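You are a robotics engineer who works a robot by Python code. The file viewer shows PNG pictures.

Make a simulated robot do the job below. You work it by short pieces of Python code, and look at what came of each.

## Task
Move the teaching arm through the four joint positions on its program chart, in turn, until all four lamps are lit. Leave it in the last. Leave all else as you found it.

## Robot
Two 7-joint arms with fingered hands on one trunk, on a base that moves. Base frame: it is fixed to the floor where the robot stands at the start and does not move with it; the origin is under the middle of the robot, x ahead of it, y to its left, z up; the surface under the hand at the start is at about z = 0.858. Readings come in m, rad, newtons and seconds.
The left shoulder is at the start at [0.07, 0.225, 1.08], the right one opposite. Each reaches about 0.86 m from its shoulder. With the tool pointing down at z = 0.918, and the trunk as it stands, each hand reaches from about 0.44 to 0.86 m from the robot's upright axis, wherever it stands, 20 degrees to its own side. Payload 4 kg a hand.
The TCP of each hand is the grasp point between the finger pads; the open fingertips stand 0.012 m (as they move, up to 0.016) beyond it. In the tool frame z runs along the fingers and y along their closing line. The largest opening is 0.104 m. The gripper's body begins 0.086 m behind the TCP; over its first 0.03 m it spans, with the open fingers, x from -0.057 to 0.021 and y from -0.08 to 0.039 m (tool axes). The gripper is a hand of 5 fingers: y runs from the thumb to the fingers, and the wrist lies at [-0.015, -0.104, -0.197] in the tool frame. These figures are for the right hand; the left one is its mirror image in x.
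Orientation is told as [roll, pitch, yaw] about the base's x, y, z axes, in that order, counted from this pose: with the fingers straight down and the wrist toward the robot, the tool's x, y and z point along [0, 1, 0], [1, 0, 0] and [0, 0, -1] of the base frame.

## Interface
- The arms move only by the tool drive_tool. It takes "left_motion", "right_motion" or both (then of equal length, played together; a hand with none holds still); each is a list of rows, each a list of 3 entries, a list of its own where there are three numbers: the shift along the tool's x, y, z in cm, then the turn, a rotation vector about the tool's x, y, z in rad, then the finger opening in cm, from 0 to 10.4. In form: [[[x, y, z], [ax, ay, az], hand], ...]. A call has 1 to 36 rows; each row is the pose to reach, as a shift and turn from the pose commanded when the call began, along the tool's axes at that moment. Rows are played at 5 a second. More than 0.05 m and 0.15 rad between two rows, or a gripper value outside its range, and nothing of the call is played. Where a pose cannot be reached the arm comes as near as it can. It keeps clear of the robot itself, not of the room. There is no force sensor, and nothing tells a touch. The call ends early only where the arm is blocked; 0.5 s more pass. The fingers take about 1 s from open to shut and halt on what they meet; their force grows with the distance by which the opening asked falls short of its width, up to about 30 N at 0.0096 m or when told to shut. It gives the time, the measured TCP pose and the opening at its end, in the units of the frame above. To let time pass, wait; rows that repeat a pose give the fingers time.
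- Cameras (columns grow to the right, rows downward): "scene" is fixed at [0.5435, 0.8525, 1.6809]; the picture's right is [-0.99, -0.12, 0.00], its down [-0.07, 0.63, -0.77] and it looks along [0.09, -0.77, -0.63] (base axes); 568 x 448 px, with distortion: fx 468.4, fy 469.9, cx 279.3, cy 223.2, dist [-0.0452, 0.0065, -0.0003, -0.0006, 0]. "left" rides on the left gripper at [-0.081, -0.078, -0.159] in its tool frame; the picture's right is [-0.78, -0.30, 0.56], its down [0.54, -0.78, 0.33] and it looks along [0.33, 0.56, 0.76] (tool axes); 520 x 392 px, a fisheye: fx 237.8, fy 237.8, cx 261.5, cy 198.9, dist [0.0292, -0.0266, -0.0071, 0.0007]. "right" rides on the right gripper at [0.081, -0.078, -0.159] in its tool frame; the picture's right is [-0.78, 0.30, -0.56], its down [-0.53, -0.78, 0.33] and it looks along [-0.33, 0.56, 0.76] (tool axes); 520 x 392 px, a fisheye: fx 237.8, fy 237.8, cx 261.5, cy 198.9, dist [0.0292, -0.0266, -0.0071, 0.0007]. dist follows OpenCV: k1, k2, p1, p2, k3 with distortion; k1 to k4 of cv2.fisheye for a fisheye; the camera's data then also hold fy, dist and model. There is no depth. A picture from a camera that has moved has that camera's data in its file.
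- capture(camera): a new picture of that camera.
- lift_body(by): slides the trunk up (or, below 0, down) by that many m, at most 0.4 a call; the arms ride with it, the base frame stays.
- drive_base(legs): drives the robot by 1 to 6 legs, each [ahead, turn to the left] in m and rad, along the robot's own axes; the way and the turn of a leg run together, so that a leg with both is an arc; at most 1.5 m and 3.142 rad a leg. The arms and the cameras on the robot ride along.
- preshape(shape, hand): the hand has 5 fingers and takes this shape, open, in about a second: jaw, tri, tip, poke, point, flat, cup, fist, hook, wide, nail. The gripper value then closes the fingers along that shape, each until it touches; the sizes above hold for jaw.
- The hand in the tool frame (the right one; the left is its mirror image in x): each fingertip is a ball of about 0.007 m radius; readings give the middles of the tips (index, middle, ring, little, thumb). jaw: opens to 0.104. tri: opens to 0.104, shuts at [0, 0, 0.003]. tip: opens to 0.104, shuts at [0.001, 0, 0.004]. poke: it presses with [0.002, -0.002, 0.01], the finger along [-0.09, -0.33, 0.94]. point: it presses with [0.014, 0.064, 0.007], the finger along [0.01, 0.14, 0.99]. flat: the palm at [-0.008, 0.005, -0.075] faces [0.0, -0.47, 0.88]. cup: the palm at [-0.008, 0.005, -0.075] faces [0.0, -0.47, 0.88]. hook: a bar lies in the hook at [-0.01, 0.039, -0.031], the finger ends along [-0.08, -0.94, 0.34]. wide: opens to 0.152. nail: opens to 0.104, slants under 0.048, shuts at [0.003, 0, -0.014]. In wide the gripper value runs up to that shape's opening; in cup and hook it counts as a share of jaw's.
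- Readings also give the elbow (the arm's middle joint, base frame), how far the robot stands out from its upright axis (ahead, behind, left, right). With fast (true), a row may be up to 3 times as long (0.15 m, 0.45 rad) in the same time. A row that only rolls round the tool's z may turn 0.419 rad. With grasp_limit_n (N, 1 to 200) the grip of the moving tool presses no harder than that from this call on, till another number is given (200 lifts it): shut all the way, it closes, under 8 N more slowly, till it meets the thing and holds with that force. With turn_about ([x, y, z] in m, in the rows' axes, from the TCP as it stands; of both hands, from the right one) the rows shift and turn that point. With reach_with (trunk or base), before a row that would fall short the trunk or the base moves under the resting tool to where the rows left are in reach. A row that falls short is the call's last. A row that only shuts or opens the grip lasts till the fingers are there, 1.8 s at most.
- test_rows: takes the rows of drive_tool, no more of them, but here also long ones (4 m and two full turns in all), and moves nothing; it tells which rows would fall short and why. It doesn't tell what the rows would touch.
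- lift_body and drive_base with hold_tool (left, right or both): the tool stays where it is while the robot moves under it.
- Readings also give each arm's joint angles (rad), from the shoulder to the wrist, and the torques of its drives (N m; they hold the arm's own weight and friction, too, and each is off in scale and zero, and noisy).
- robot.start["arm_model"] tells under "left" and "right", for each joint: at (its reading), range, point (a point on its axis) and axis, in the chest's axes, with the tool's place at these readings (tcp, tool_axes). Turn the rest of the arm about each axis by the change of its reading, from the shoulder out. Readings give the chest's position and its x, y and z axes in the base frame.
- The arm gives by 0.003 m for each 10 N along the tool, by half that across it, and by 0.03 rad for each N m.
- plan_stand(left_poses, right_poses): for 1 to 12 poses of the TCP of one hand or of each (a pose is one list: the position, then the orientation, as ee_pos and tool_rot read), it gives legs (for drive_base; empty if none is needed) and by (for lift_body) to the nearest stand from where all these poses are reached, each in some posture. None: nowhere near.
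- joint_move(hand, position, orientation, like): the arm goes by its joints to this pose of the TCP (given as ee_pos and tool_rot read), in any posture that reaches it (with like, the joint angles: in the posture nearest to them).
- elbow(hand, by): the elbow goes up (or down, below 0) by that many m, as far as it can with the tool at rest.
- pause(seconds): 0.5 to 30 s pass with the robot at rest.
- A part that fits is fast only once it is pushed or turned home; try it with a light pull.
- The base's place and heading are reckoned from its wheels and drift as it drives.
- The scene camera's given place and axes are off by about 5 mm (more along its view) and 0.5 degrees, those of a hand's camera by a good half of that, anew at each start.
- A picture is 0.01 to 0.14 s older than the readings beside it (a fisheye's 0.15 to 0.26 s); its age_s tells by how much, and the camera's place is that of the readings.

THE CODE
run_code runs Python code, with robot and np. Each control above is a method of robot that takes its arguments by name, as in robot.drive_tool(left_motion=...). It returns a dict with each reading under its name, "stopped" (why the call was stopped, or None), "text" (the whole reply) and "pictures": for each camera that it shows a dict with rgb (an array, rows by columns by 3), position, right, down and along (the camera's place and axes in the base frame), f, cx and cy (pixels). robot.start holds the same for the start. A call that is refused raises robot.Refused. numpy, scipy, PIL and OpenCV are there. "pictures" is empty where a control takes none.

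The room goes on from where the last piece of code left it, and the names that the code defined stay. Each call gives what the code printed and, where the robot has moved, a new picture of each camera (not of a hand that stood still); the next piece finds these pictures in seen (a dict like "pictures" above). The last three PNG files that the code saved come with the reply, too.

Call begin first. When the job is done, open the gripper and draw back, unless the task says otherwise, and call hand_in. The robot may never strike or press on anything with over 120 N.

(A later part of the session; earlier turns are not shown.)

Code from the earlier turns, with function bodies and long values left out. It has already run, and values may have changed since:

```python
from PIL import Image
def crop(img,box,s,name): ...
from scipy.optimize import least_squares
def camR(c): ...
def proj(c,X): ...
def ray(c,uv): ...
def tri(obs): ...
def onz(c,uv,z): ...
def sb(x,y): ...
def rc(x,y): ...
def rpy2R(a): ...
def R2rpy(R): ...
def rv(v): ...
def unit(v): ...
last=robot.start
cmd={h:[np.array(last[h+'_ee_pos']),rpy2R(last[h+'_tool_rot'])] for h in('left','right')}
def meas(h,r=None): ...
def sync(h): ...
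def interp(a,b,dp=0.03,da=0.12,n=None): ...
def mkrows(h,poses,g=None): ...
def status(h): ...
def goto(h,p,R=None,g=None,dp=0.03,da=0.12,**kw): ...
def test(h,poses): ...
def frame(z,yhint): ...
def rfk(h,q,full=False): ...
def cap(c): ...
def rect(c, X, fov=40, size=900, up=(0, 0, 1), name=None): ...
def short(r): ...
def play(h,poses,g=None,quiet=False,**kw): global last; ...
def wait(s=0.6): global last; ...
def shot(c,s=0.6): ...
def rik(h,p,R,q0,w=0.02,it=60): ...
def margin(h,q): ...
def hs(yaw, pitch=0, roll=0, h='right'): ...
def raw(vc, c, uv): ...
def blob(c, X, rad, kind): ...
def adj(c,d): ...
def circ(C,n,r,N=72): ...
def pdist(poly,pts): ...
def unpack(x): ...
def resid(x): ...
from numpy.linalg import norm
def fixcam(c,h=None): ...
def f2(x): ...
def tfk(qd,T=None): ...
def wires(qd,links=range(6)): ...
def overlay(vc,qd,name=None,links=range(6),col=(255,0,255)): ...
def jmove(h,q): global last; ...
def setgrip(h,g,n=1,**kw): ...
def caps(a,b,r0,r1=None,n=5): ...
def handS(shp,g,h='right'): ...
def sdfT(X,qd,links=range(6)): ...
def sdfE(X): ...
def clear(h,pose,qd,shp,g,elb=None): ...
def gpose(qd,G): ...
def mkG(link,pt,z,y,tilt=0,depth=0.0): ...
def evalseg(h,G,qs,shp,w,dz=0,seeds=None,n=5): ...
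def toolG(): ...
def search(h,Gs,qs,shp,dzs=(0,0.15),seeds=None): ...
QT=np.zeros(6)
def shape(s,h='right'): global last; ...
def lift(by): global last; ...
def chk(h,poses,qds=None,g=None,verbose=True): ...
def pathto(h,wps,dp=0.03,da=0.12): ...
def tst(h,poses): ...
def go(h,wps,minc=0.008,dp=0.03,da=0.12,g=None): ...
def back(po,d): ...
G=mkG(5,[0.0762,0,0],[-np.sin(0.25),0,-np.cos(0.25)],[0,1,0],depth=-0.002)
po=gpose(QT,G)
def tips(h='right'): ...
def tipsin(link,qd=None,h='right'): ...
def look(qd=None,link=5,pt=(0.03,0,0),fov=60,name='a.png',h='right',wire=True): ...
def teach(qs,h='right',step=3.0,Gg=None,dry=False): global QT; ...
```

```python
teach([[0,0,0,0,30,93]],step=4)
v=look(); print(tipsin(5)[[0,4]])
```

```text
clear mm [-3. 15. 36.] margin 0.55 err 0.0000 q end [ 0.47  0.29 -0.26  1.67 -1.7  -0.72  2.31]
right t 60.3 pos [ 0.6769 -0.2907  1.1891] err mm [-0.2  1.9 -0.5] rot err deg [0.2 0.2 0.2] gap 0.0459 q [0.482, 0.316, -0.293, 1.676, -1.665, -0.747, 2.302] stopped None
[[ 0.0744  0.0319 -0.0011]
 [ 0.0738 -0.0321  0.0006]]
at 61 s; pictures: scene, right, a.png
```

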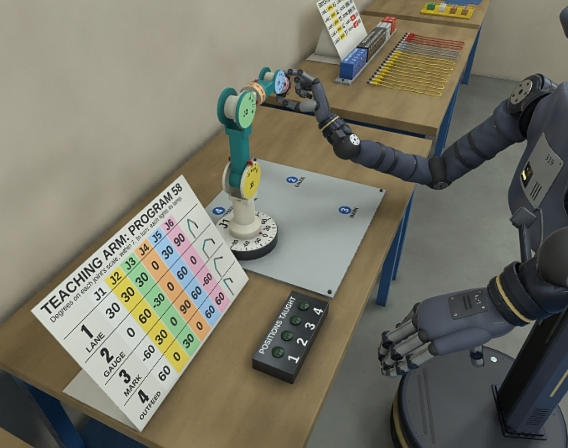

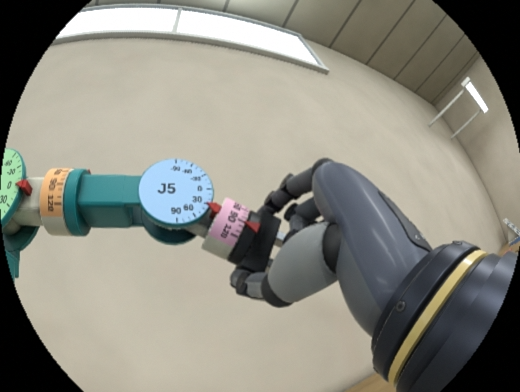

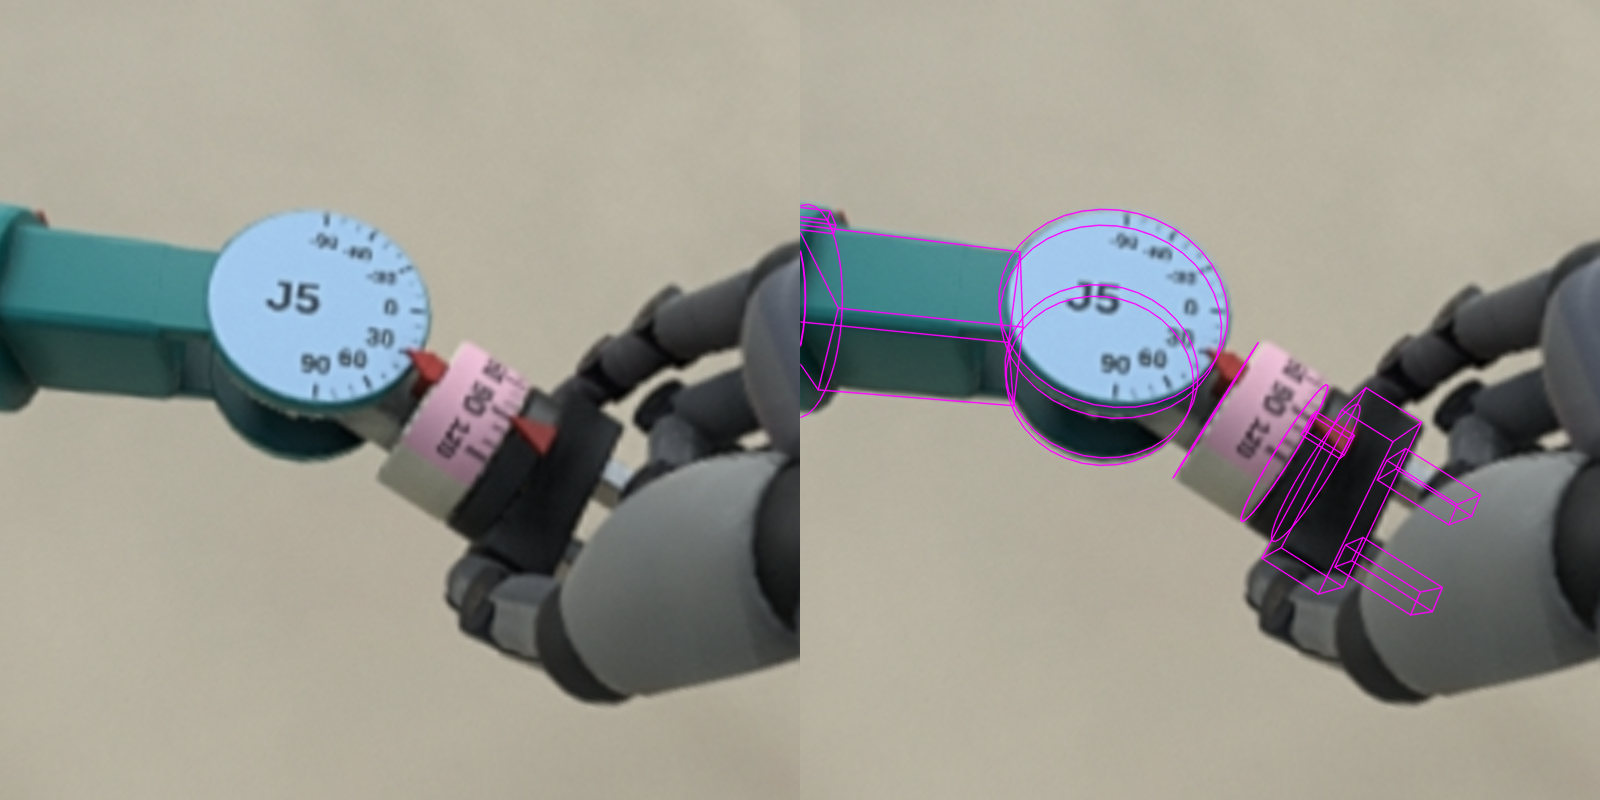

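```python
def release(g=8.0,d=0.08,h='right'):
    w=last[h+'_finger_gap']*100
    setgrip(h,w+0.6); setgrip(h,g); 
    go(h,[back(cmd[h],d)],minc=0.0,dp=0.02)
release(); QT=np.array([0,0,0,0,31,91.])
v=look(link=3,pt=(-0.03,0,0),fov=70)
def foreG():
    out={}
    for nm,z,y,w in[('top',[0,0,-1],[0,1,0],3.9),('top-',[0,0,-1],[0,-1,0],3.9),('bot',[0,0,1],[0,1,0],3.9),('bot-',[0,0,1],[0,-1,0],3.9),
        ('r',[0,1,0],[0,0,1],2.6),('r-',[0,1,0],[0,0,-1],2.6),('l',[0,-1,0],[0,0,1],2.6),('l-',[0,-1,0],[0,0,-1],2.6)]:
        for t in(-20,0,20,40):
            zz=np.array(z)*np.cos(np.radians(t))-np.array([1,0,0])*np.sin(np.radians(t))
            out[nm,t]=(mkG(3,[-0.055,0,0],zz,y),w)
    return out
search('right',foreG(),[QT,[30,30,30,0,30,90],[0,60,-30,0,30,90]],'tri',dzs=(0.13,0.25))
```

```text
clear mm [14. 31. 39.] margin 0.56 err 0.0000 q end [ 0.26  0.37 -0.29  1.96 -1.62 -0.81  2.2 ]
right t 64.3 pos [ 0.6004 -0.2805  1.1771] err mm [1.6 2.5 0.9] rot err deg [0.2 0.3 0. ] gap 0.0815 q [0.26, 0.337, -0.269, 1.958, -1.632, -0.777, 2.189] stopped None
('r', -20) 0.13 mg 0.52 cl [-1. 20. 37.] [ 0.9  0.2 -0.8  1.4 -1.4 -1.2  1.3] [ 0.5  0.2 -0.5  1.5 -1.5 -1.3  1.9]
('r', -20) 0.25 mg 0.51 cl [ -1.  20. 109.] [ 0.7  0.1 -0.7  1.2 -1.7 -1.3  1.6] [ 0.5  0.2 -0.5  1.2 -1.6 -1.4  2.2]
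('r', 0) 0.13 mg 0.41 cl [-1. 10. 32.] [ 0.7  0.2 -0.5  1.6 -1.4 -0.8  1.4] [ 0.4  0.4 -0.4  1.6 -1.6 -1.1  2.2]
('r-', 40) 0.13 mg 0.18 cl [-1. 22. 41.] [ 1.1 -0.2  0.3  1.6  0.  -1.8  2.7] [ 0.6  0.   0.6  1.7  0.8 -1.5  2.7]
at 65 s; pictures: scene, right, a.png
```

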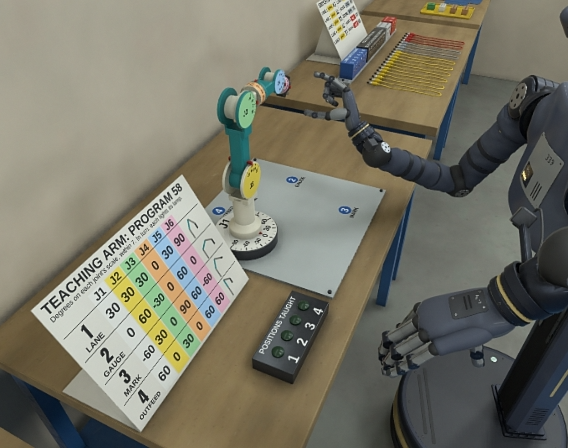

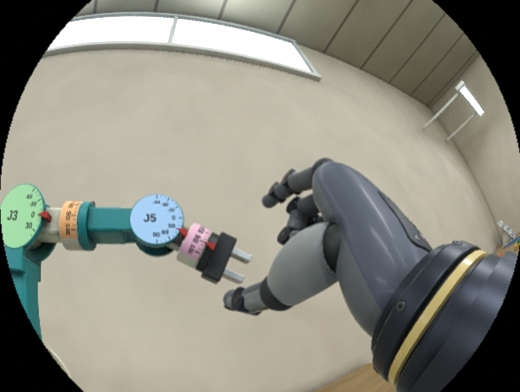

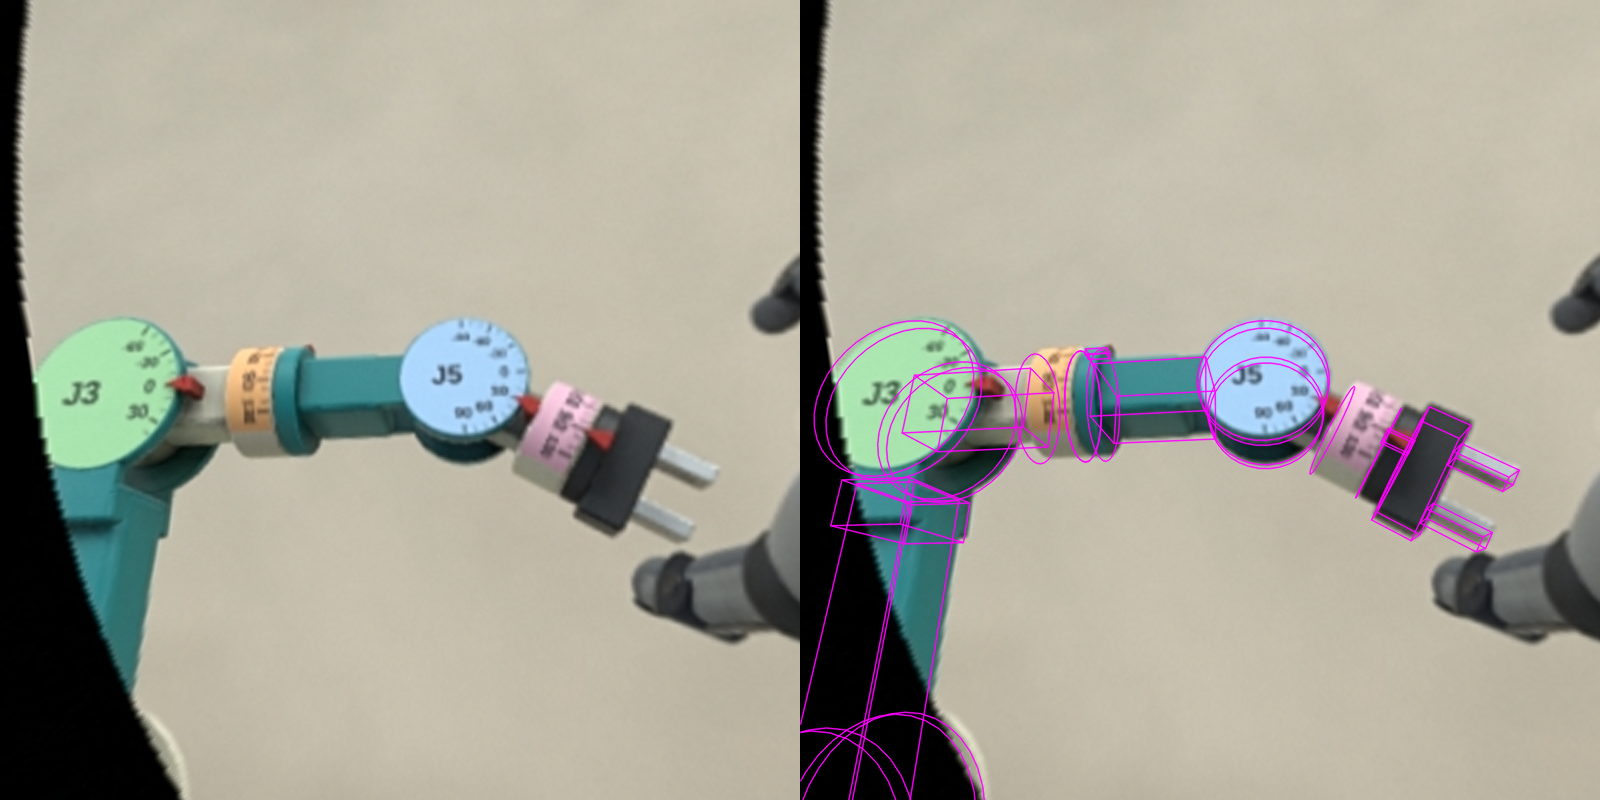

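```python
QT=np.array([0,0,-0.3,0,30,91.])
lift(0.07); shape('tri'); setgrip('right',6.0)
t=np.radians(-8)
G=mkG(3,[-0.055,0,0],[-np.sin(t),np.cos(t),0],[0,0,1],depth=0.0)
po=gpose(QT,G)
go('right',[back(po,0.08)])
go('right',[po],minc=0.002,dp=0.015)
wait(0.5); print(tipsin(3))
v=look(link=3,pt=(-0.04,0,0),fov=60)
```

```text
chest [0.0, 0.0002, 1.2775]
clear mm [43. 89. 98.] margin 0.43 err 0.0000 q end [ 0.45  0.03 -0.52  1.72 -1.74 -0.88  1.38]
right t 70.9 pos [ 0.6443 -0.1421  1.2282] err mm [-0.4  0.5 -0.3] rot err deg [-0.2 -0.2 -0.2] gap 0.0601 q [0.527, 0.15, -0.663, 1.723, -1.609, -1.033, 1.367] stopped None
clear mm [ 6. 15. 99.] margin 0.56 err 0.0000 q end [ 0.68  0.19 -0.64  1.47 -1.57 -0.99  1.55]
right t 72.6 pos [ 0.7167 -0.1794  1.2293] err mm [ 0.2 -1.6  0.7] rot err deg [-0.1 -0.2 -0.1] gap 0.0601 q [0.698, 0.208, -0.667, 1.471, -1.553, -1.012, 1.552] stopped None
[[-0.0621  0.0052  0.0377]
 [-0.0444  0.0025  0.0371]
 [-0.0359 -0.057  -0.0068]
 [-0.0258 -0.0644 -0.0076]
 [-0.0532  0.0032 -0.0372]]
at 74 s; pictures: scene, right, left, a.png
```

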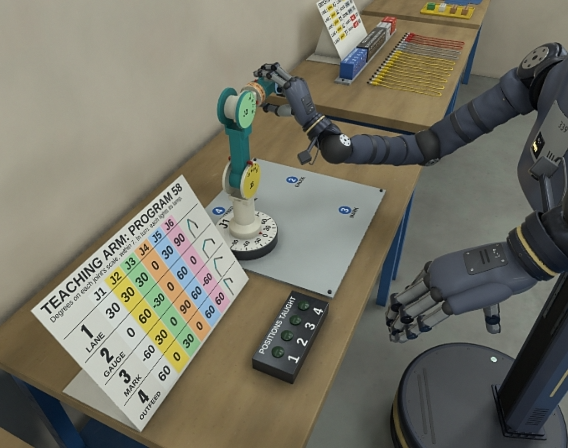

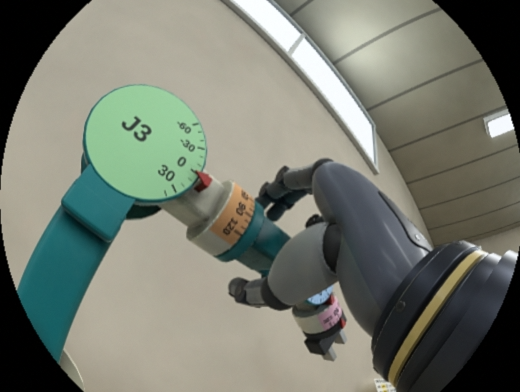

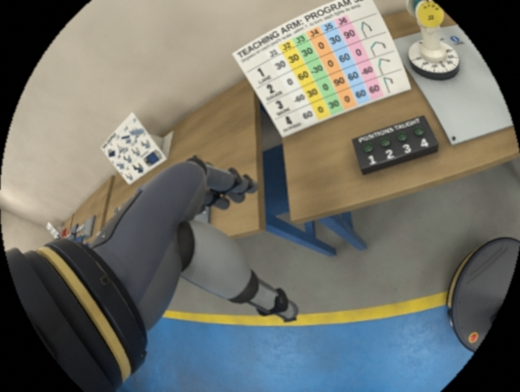

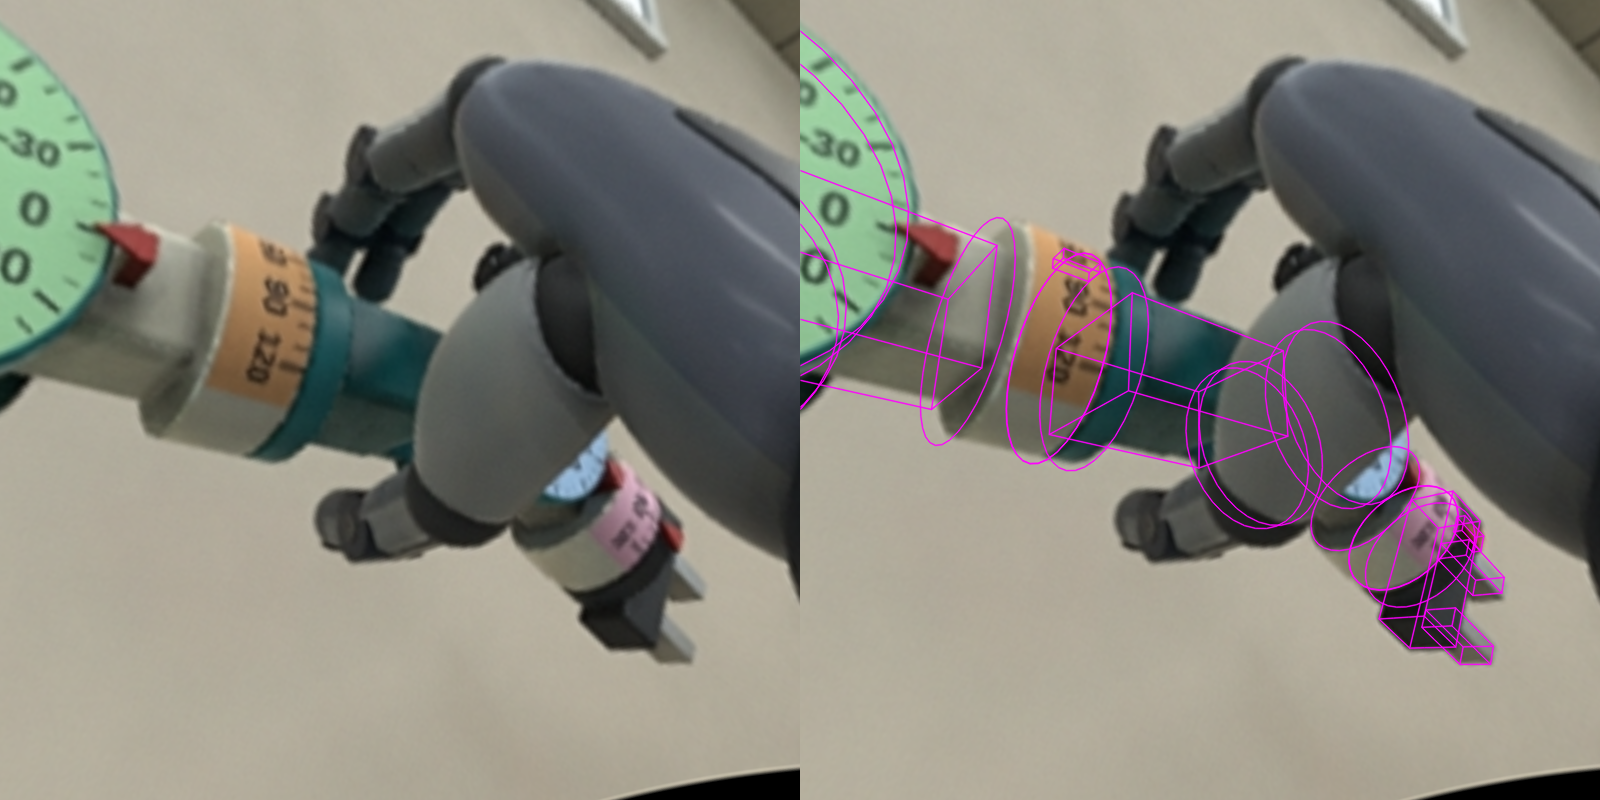

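```python
setgrip('right',3.6); setgrip('right',0,grasp_limit_n=25); status('right'); print(tipsin(3)[[0,1,4]]); print(last['right_joint torques'])
teach([[10,10,10,0,30,91]],step=1.5); print(last['right_joint torques']); print(tipsin(3)[[0,1,4]])
v=look(link=3,pt=(-0.08,0,-0.02),fov=85)
def scene(qd=None,name='b.png',fov=24):
    qd=QT if qd is None else qd
    s=fixcam(cap('scene')); vc=rect(s,[0.68,-0.17,1.07],fov,800)
    lb=rect(s,[0.585,0.255,0.88],12,400)['rgb']; pad=np.zeros((800,400,3),np.uint8); pad[:400]=lb
    Image.fromarray(np.hstack([overlay(vc,qd),pad])).save(name); return s
s=scene()
```

```text
right t 76.4 pos [ 0.7166 -0.1781  1.2288] err mm [ 0.1 -0.3  0.2] rot err deg [-0.1 -0.2 -0. ] gap 0.0215 q [0.698, 0.208, -0.667, 1.468, -1.555, -1.012, 1.553] stopped None
[[-0.0627  0.0059  0.0182]
 [-0.0459  0.002   0.0188]
 [-0.054   0.0025 -0.0189]]
[12.73, -1.98, 2.35, 5.7, -1.09, 0.09, -0.03]
clear mm [ -2.  15. 118.] margin 0.62 err 0.0000 q end [ 0.67  0.24 -0.65  1.4  -1.51 -1.04  2.01]
right t 78.4 pos [ 0.7316 -0.2045  1.1891] err mm [-1.1  1.9  3.2] rot err deg [-0.5 -0.6 -0.1] gap 0.0214 q [0.663, 0.225, -0.628, 1.389, -1.539, -1.026, 2.018] stopped None
[9.99, 1.44, 4.84, 3.4, 0.09, -0.7, -0.33]
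[[-0.0651  0.0033  0.0202]
 [-0.0471  0.001   0.0206]
 [-0.0568  0.0012 -0.0167]]
at 79 s; pictures: scene, right, a.png, b.png
```

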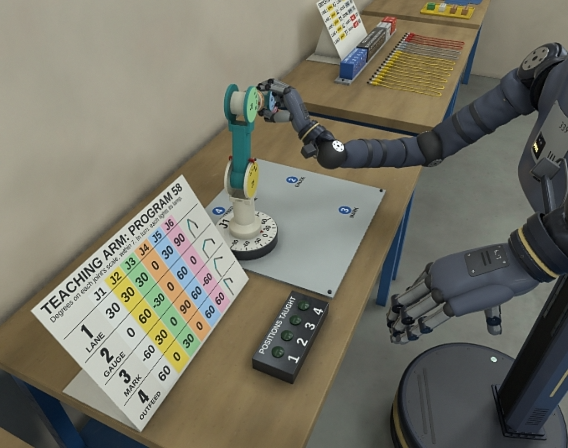

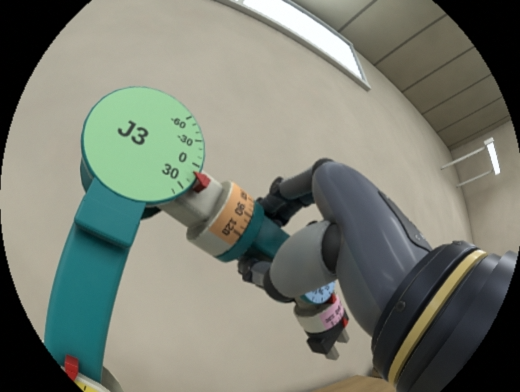

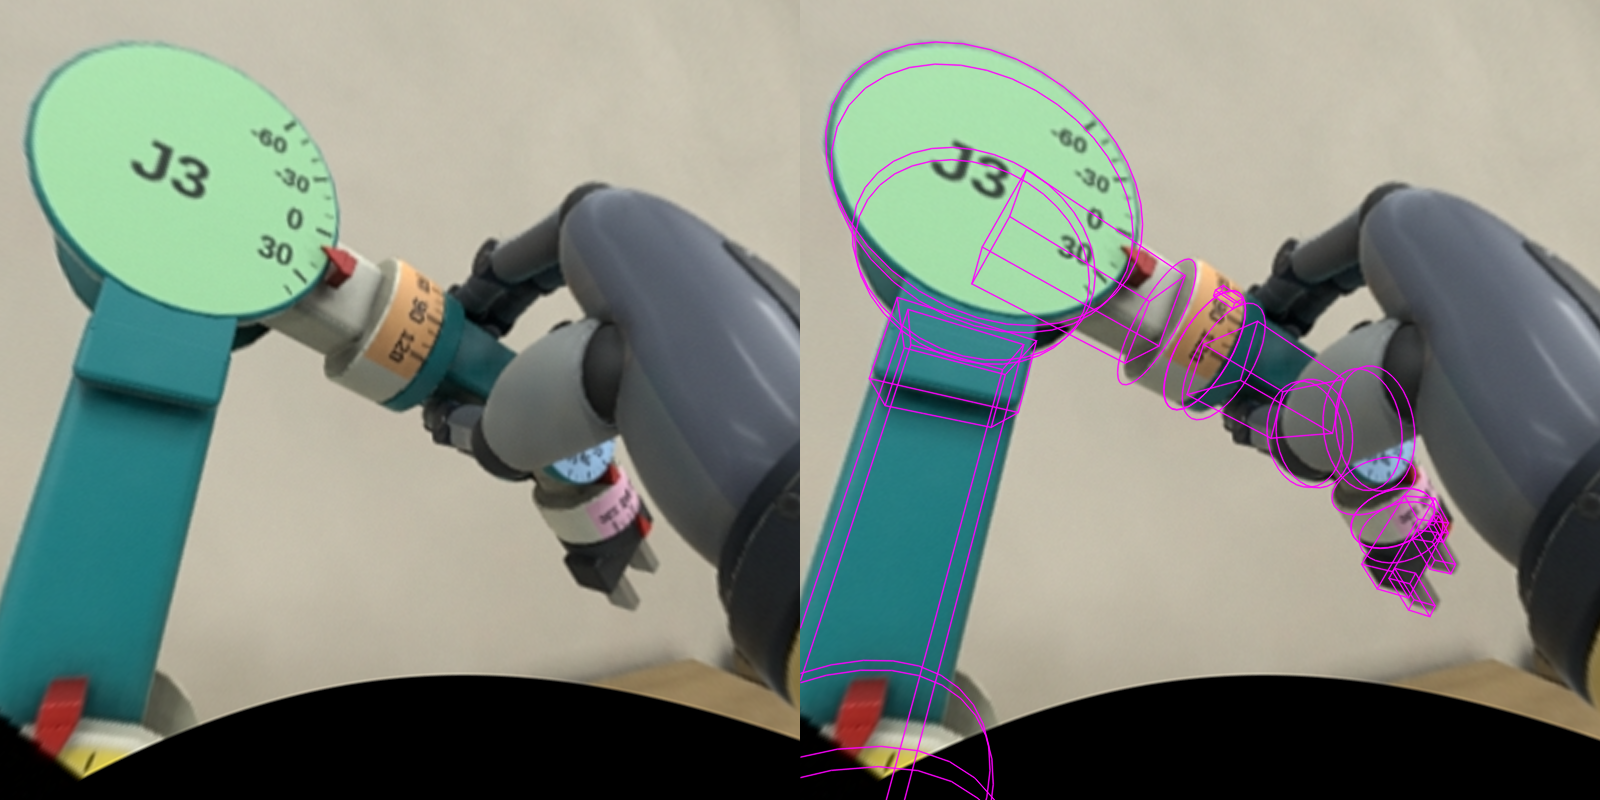

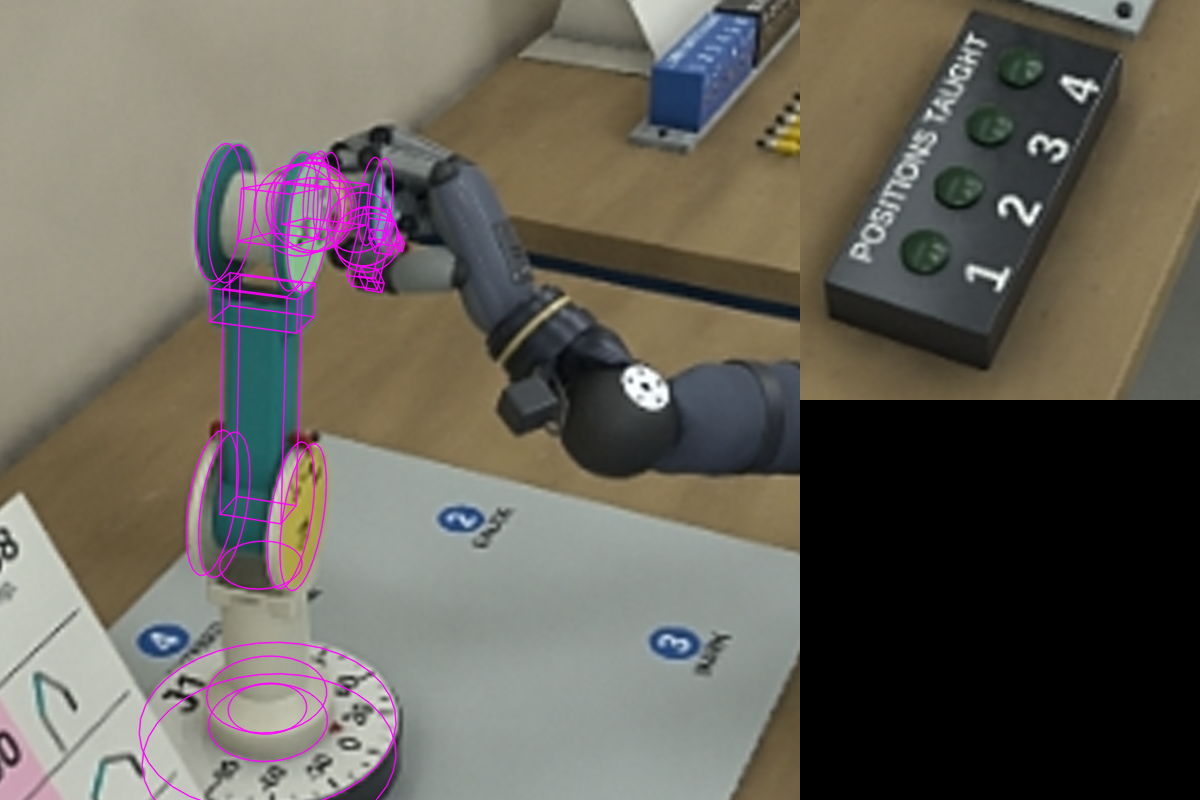

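```python
teach([[30.7,31,30,0,30,91]],step=1.5); print(last['right_joint torques']); print(tipsin(3)[[0,1,4]])
wait(1.5)
v=look(link=3,pt=(-0.08,0,-0.02),fov=85); s=scene()
```

```text
clear mm [ -2.  15. 114.] margin 0.39 err 0.0000 q end [ 0.65  0.18 -0.49  1.22 -1.25 -0.79  2.61]
right t 82.2 pos [ 0.7838 -0.2148  1.1078] err mm [-0.9 -1.5  6.1] rot err deg [-0.3 -0.9  0. ] gap 0.0214 q [0.668, 0.19, -0.527, 1.213, -1.246, -0.813, 2.63] stopped None
[7.91, -1.59, 0.83, 2.81, 0.14, 0.07, -0.24]
[[-0.0672  0.0035  0.0218]
 [-0.0497  0.0014  0.0219]
 [-0.0588  0.0013 -0.015 ]]
at 84 s; pictures: scene, right, a.png, b.png
```

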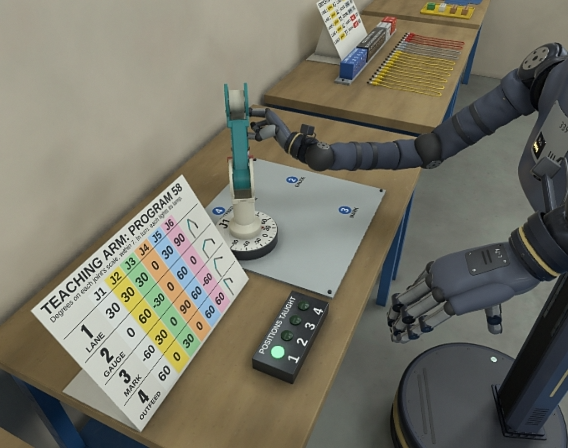

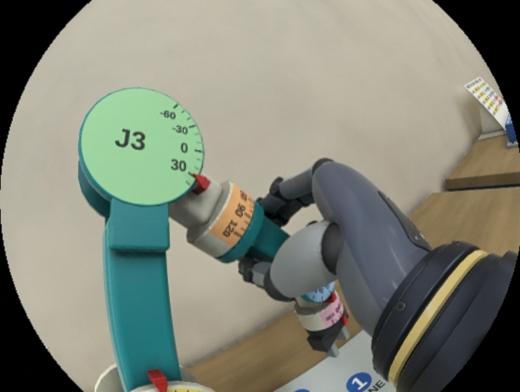

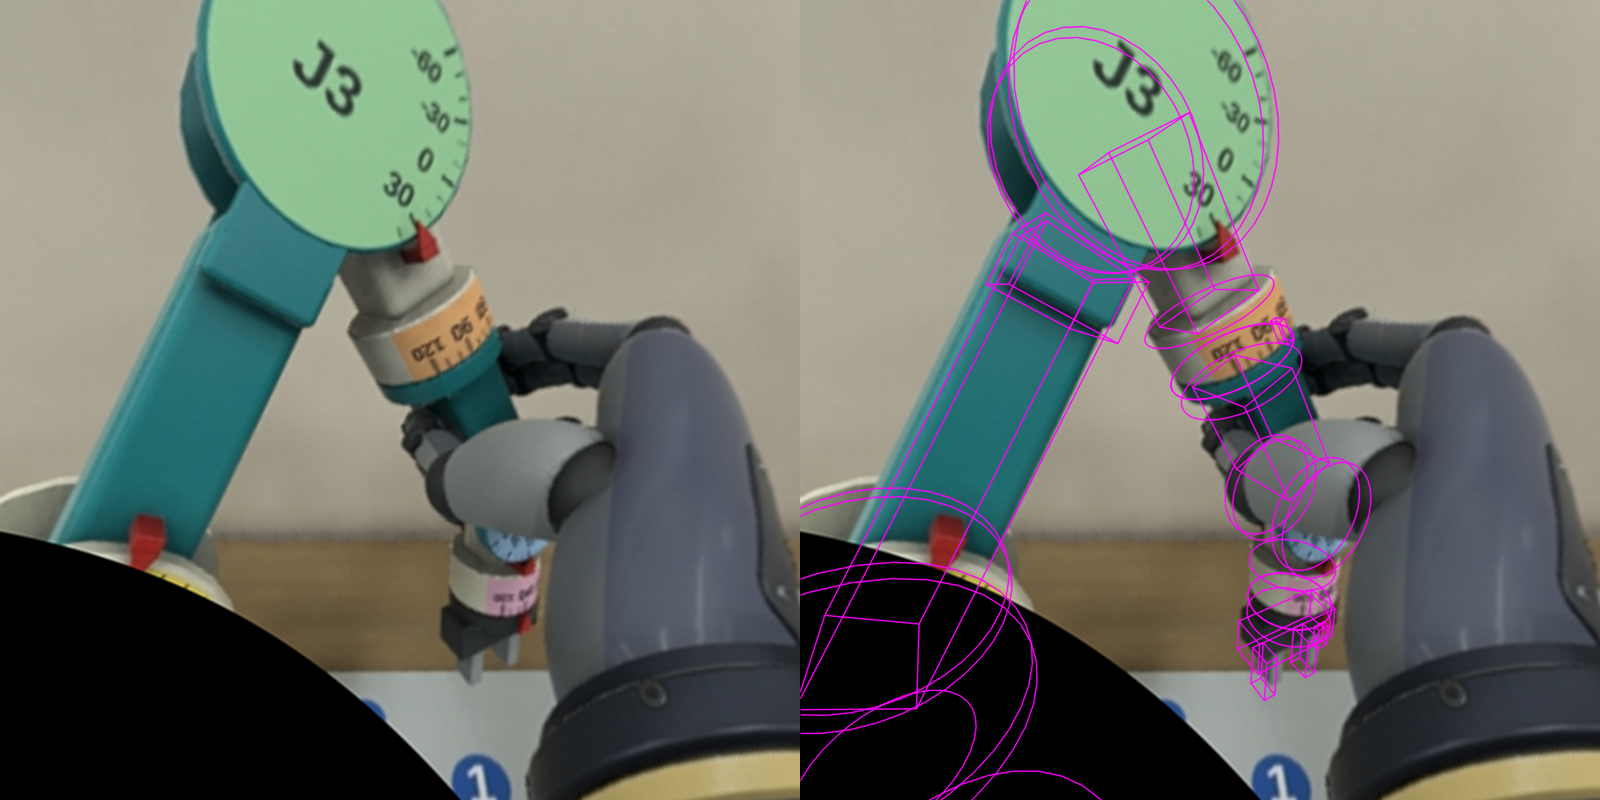

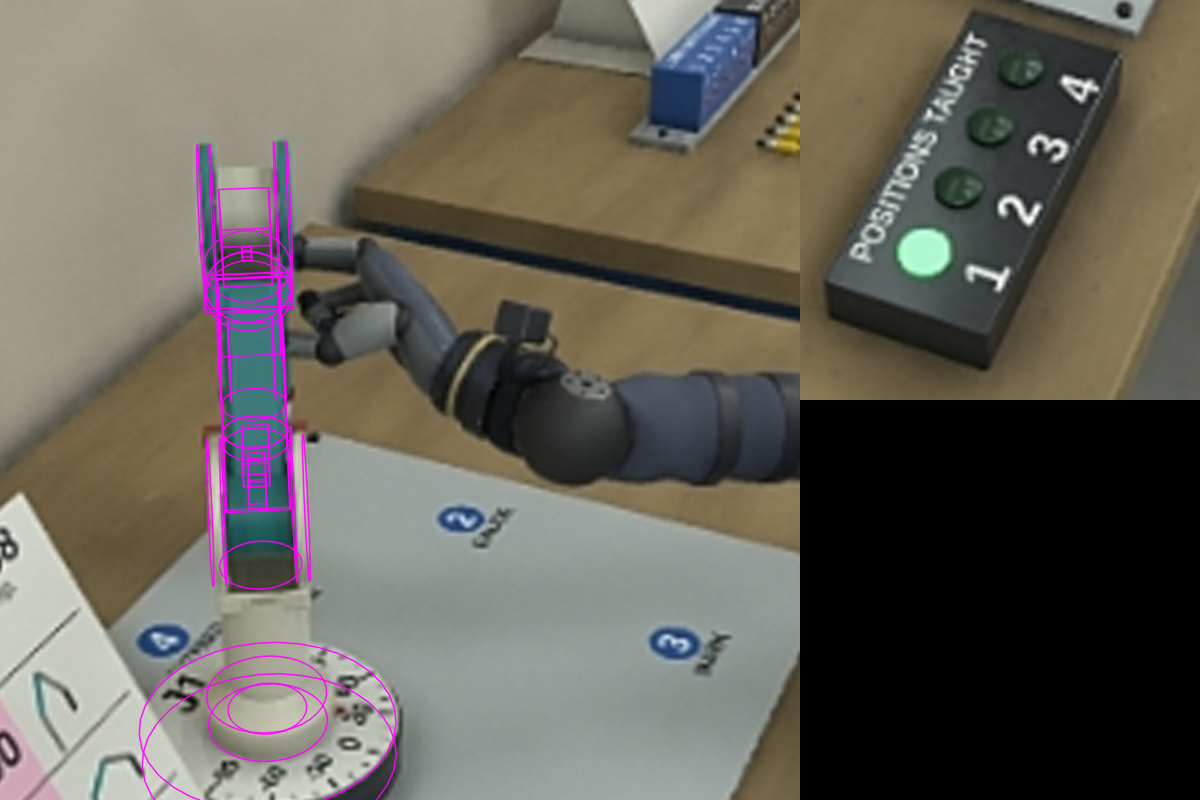

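```python
teach([[-0.6,61.5,-31,0,30,91]],step=2.0); print(last['right_joint torques']); print(tipsin(3)[[0,1,4]])
v=look(link=3,pt=(-0.08,0,-0.02),fov=85); s=scene()
```

```text
clear mm [-2. 15. 80.] margin 0.38 err 0.0000 q end [ 0.43  0.29 -0.52  1.37 -1.61 -1.24  2.29]
right t 90.9 pos [ 0.6721 -0.3042  1.0787] err mm [2.2 8.  3.2] rot err deg [ 0.2 -0.5  0.5] gap 0.0199 q [0.436, 0.291, -0.543, 1.372, -1.606, -1.25, 2.297] stopped None
[6.12, 6.72, 6.52, 2.65, -0.01, -2.55, -0.69]
[[-0.0716  0.0044  0.0162]
 [-0.054   0.0023  0.0148]
 [-0.066   0.0029 -0.0209]]
at 91 s; pictures: scene, right, a.png, b.png
```

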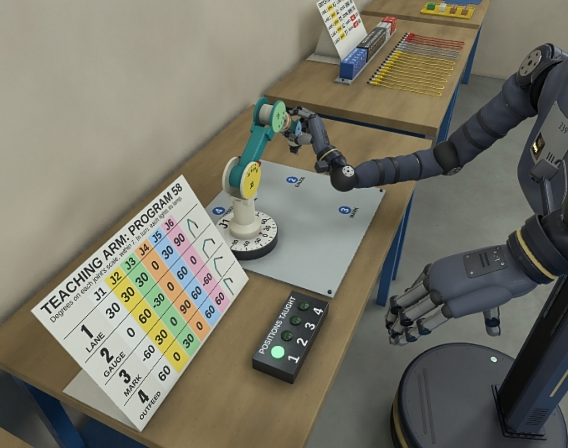

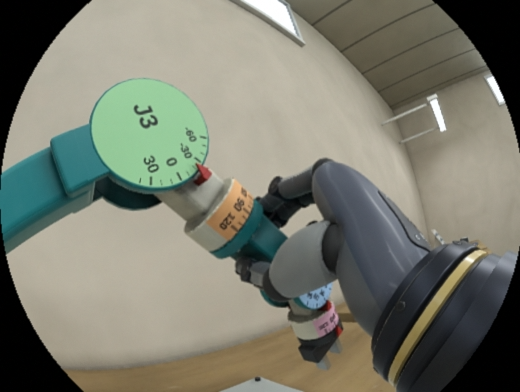

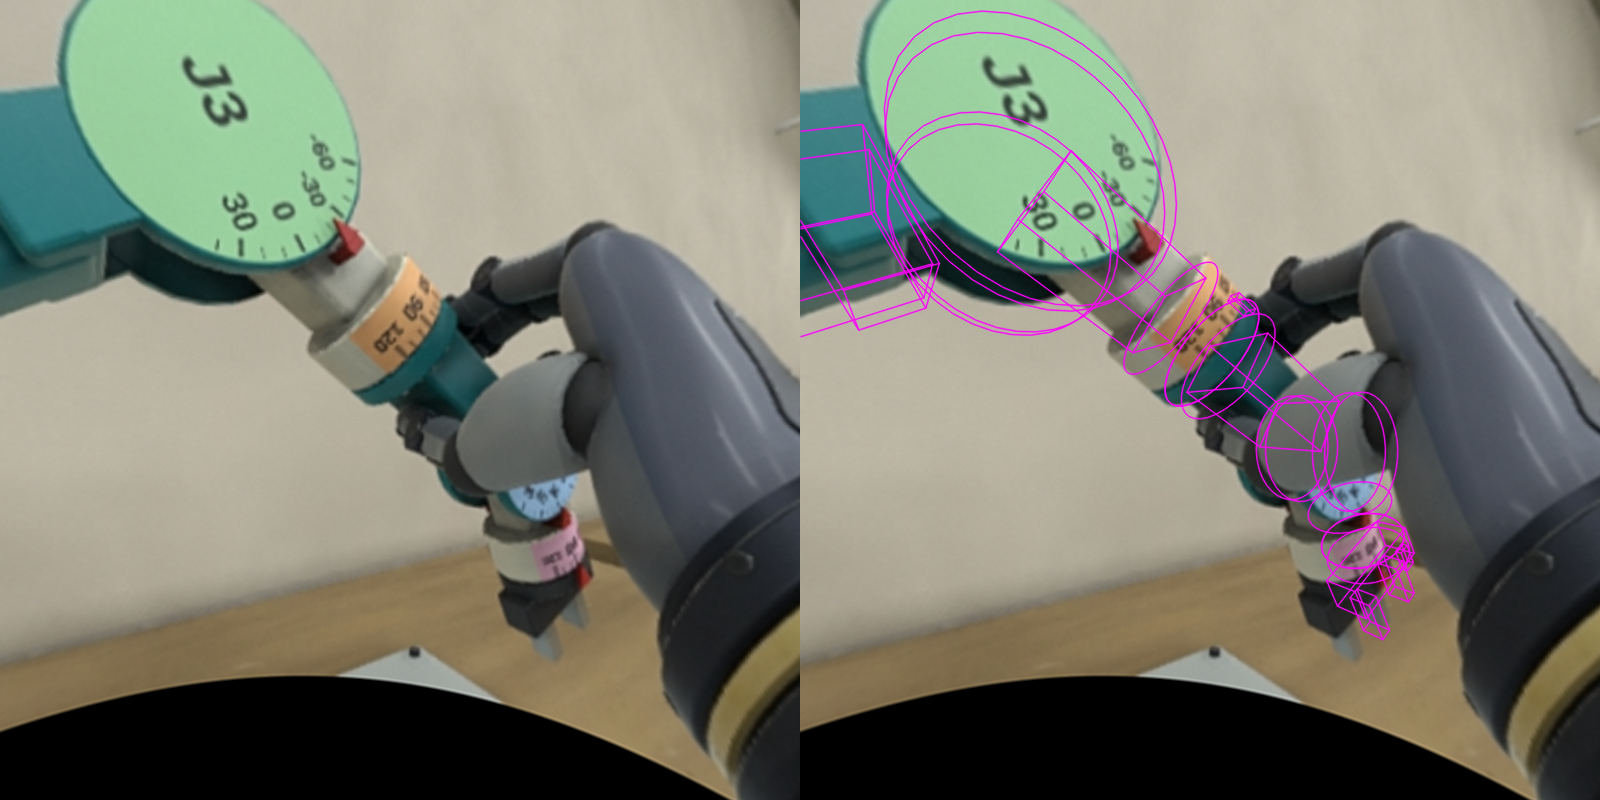

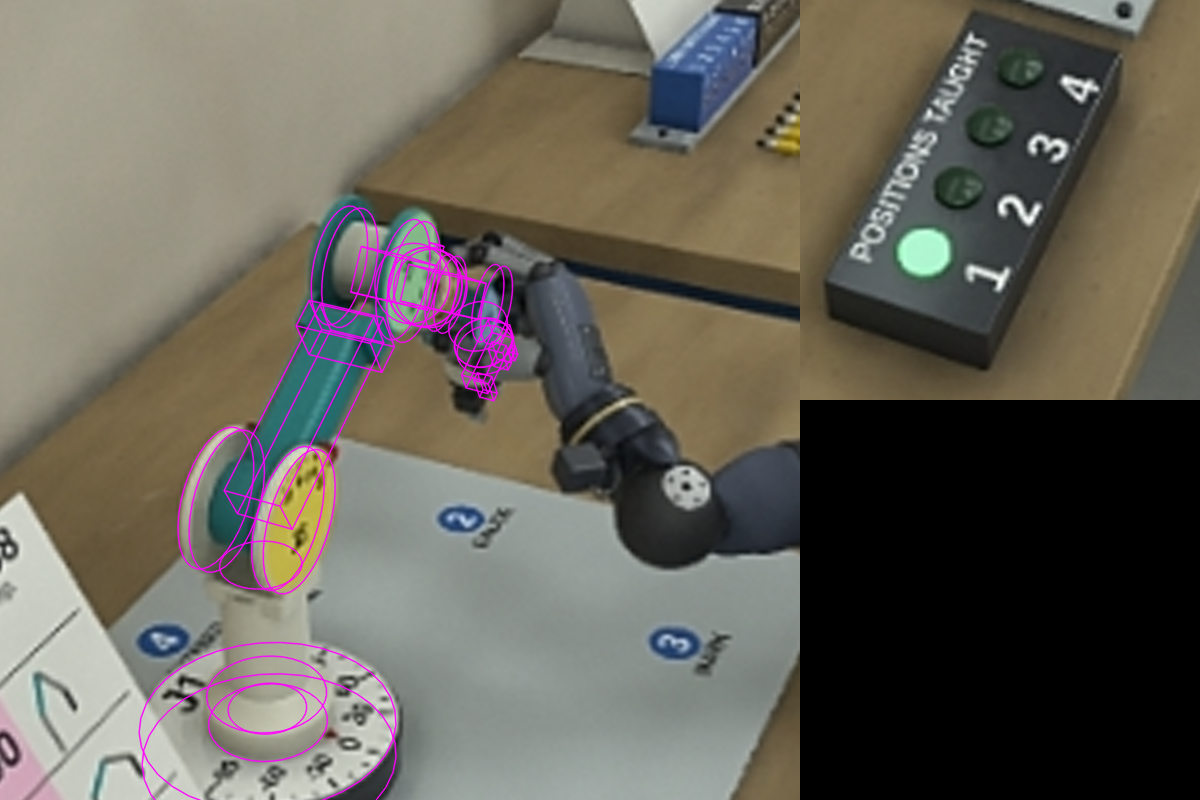

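```python
DISC={'y':(0,[0,-0.0286,0],0.0412),'g':(1,[0,-0.0265,0.18],0.0382),'b':(3,[0,-0.0218,0],0.0275)}
def fitq(items,q0,free,show='c.png'):
    # items: (camera, disc kind, side)
    q0=np.array(q0,float); obs=[]; tl=[]
    for c,k,sd in items:
        l,pt,r=DISC[k]; p,R=tfk(q0)[l]; b=blob(c,p+R@(np.array(pt)*[1,sd,1]),r*1.25,k)
        if b is not None: obs.append((c,k,sd,b[0])); tl.append(b[1])
    def f(x):
        q=q0.copy(); q[free]=x; fr=tfk(q); r=[]
        for c,k,sd,pts in obs:
            l,pt,rad=DISC[k]; p,R=fr[l]; C=p+R@(np.array(pt)*[1,sd,1])
            r.append(pdist(proj(c,circ(C,R[:,1],rad)),pts)*norm(C-c['position'])/c['f']*1000)
        return np.r_[np.concatenate(r),(x-q0[free])/10]
    s=least_squares(f,q0[free],loss='soft_l1',f_scale=0.7); q=q0.copy(); q[free]=s.x
    if show: Image.fromarray(np.hstack(tl)).save(show)
    print('fit',np.round(q,1),'rms mm %.2f'%np.sqrt(np.mean(s.fun**2))); return q
qe=fitq([(v,'g',1),(s,'g',1)],[0,58,-22,0,30,91],[0,1],None)
teach([qe],step=2.0); print(last['right_joint torques']); print(tipsin(3)[[0,1,4]])
v=look(link=3,pt=(-0.08,0,-0.02),fov=85)
```

```text
fit [ -1.   58.1 -22.    0.   30.   91. ] rms mm 1.13
clear mm [-3. 15. 81.] margin 0.65 err 0.0000 q end [ 0.44  0.25 -0.52  1.36 -1.58 -1.28  2.32]
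right t 92.7 pos [ 0.6712 -0.3018  1.0772] err mm [-0.9 -1.   1.8] rot err deg [ 0.  -0.4 -0.7] gap 0.0205 q [0.452, 0.239, -0.527, 1.353, -1.588, -1.292, 2.325] stopped None
[8.49, -1.17, 1.23, 4.59, -0.62, 0.19, -0.37]
[[-0.0629  0.0043  0.0199]
 [-0.0461  0.0025  0.0199]
 [-0.052   0.0016 -0.0164]]
at 93 s; pictures: scene, right, a.png
```

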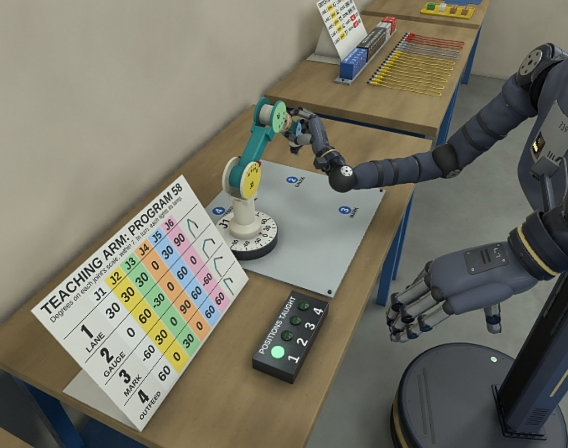

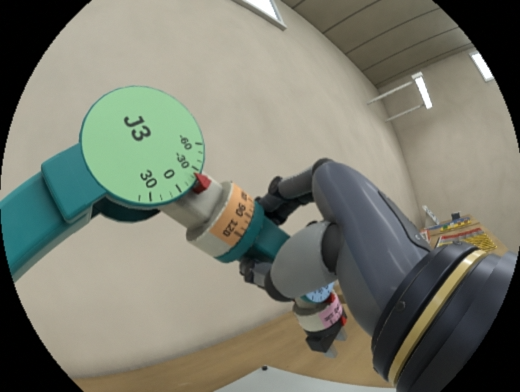

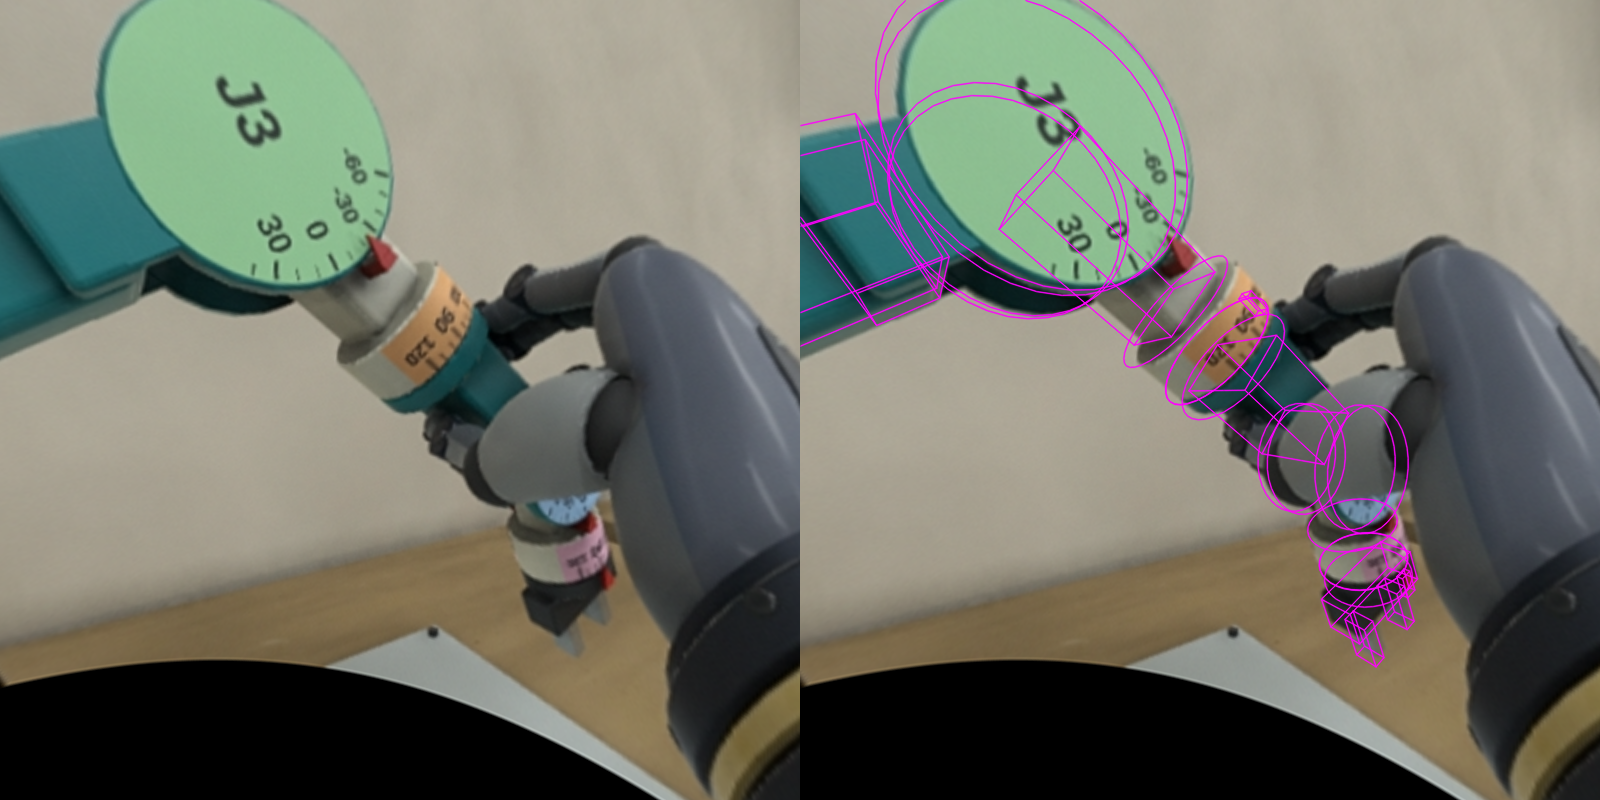

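```python
teach([[0,62,-22,0,30,91],[0,61.5,-33,0,30,91]],step=1.5); print(last['right_joint torques']); print(tipsin(3)[[0,1,4]])
teach([[0,60.5,-31,0,30,91]],step=1.5)
v=look(link=3,pt=(-0.08,0,-0.02),fov=85); s=scene()
qe=fitq([(v,'g',1),(s,'g',1)],[0,60,-30,0,30,91],[0,1],None)
```

```text
clear mm [-3. 15. 78.] margin 0.59 err 0.0000 q end [ 0.43  0.32 -0.54  1.38 -1.6  -1.23  2.28]
right t 96.0 pos [ 0.6729 -0.3146  1.0768] err mm [ 1.1  0.3 -2.2] rot err deg [ 0.2 -0.  -0.2] gap 0.0211 q [0.433, 0.314, -0.543, 1.375, -1.607, -1.232, 2.283] stopped None
[12.14, 2.77, 3.79, 7.74, -1.8, -0.44, -0.17]
[[-0.0613  0.0057  0.0147]
 [-0.0464  0.0028  0.0139]
 [-0.0545  0.0024 -0.0227]]
clear mm [-2. 15. 81.] margin 0.71 err 0.0000 q end [ 0.43  0.31 -0.54  1.39 -1.6  -1.23  2.27]
right t 97.3 pos [ 0.6726 -0.3156  1.0796] err mm [-0.  -3.  -0.4] rot err deg [ 0.1 -0.2 -0.2] gap 0.0211 q [0.435, 0.311, -0.538, 1.382, -1.6, -1.232, 2.281] stopped None
fit [ -0.2  61.9 -30.    0.   30.   91. ] rms mm 1.65
at 98 s; pictures: scene, right, a.png, b.png
```

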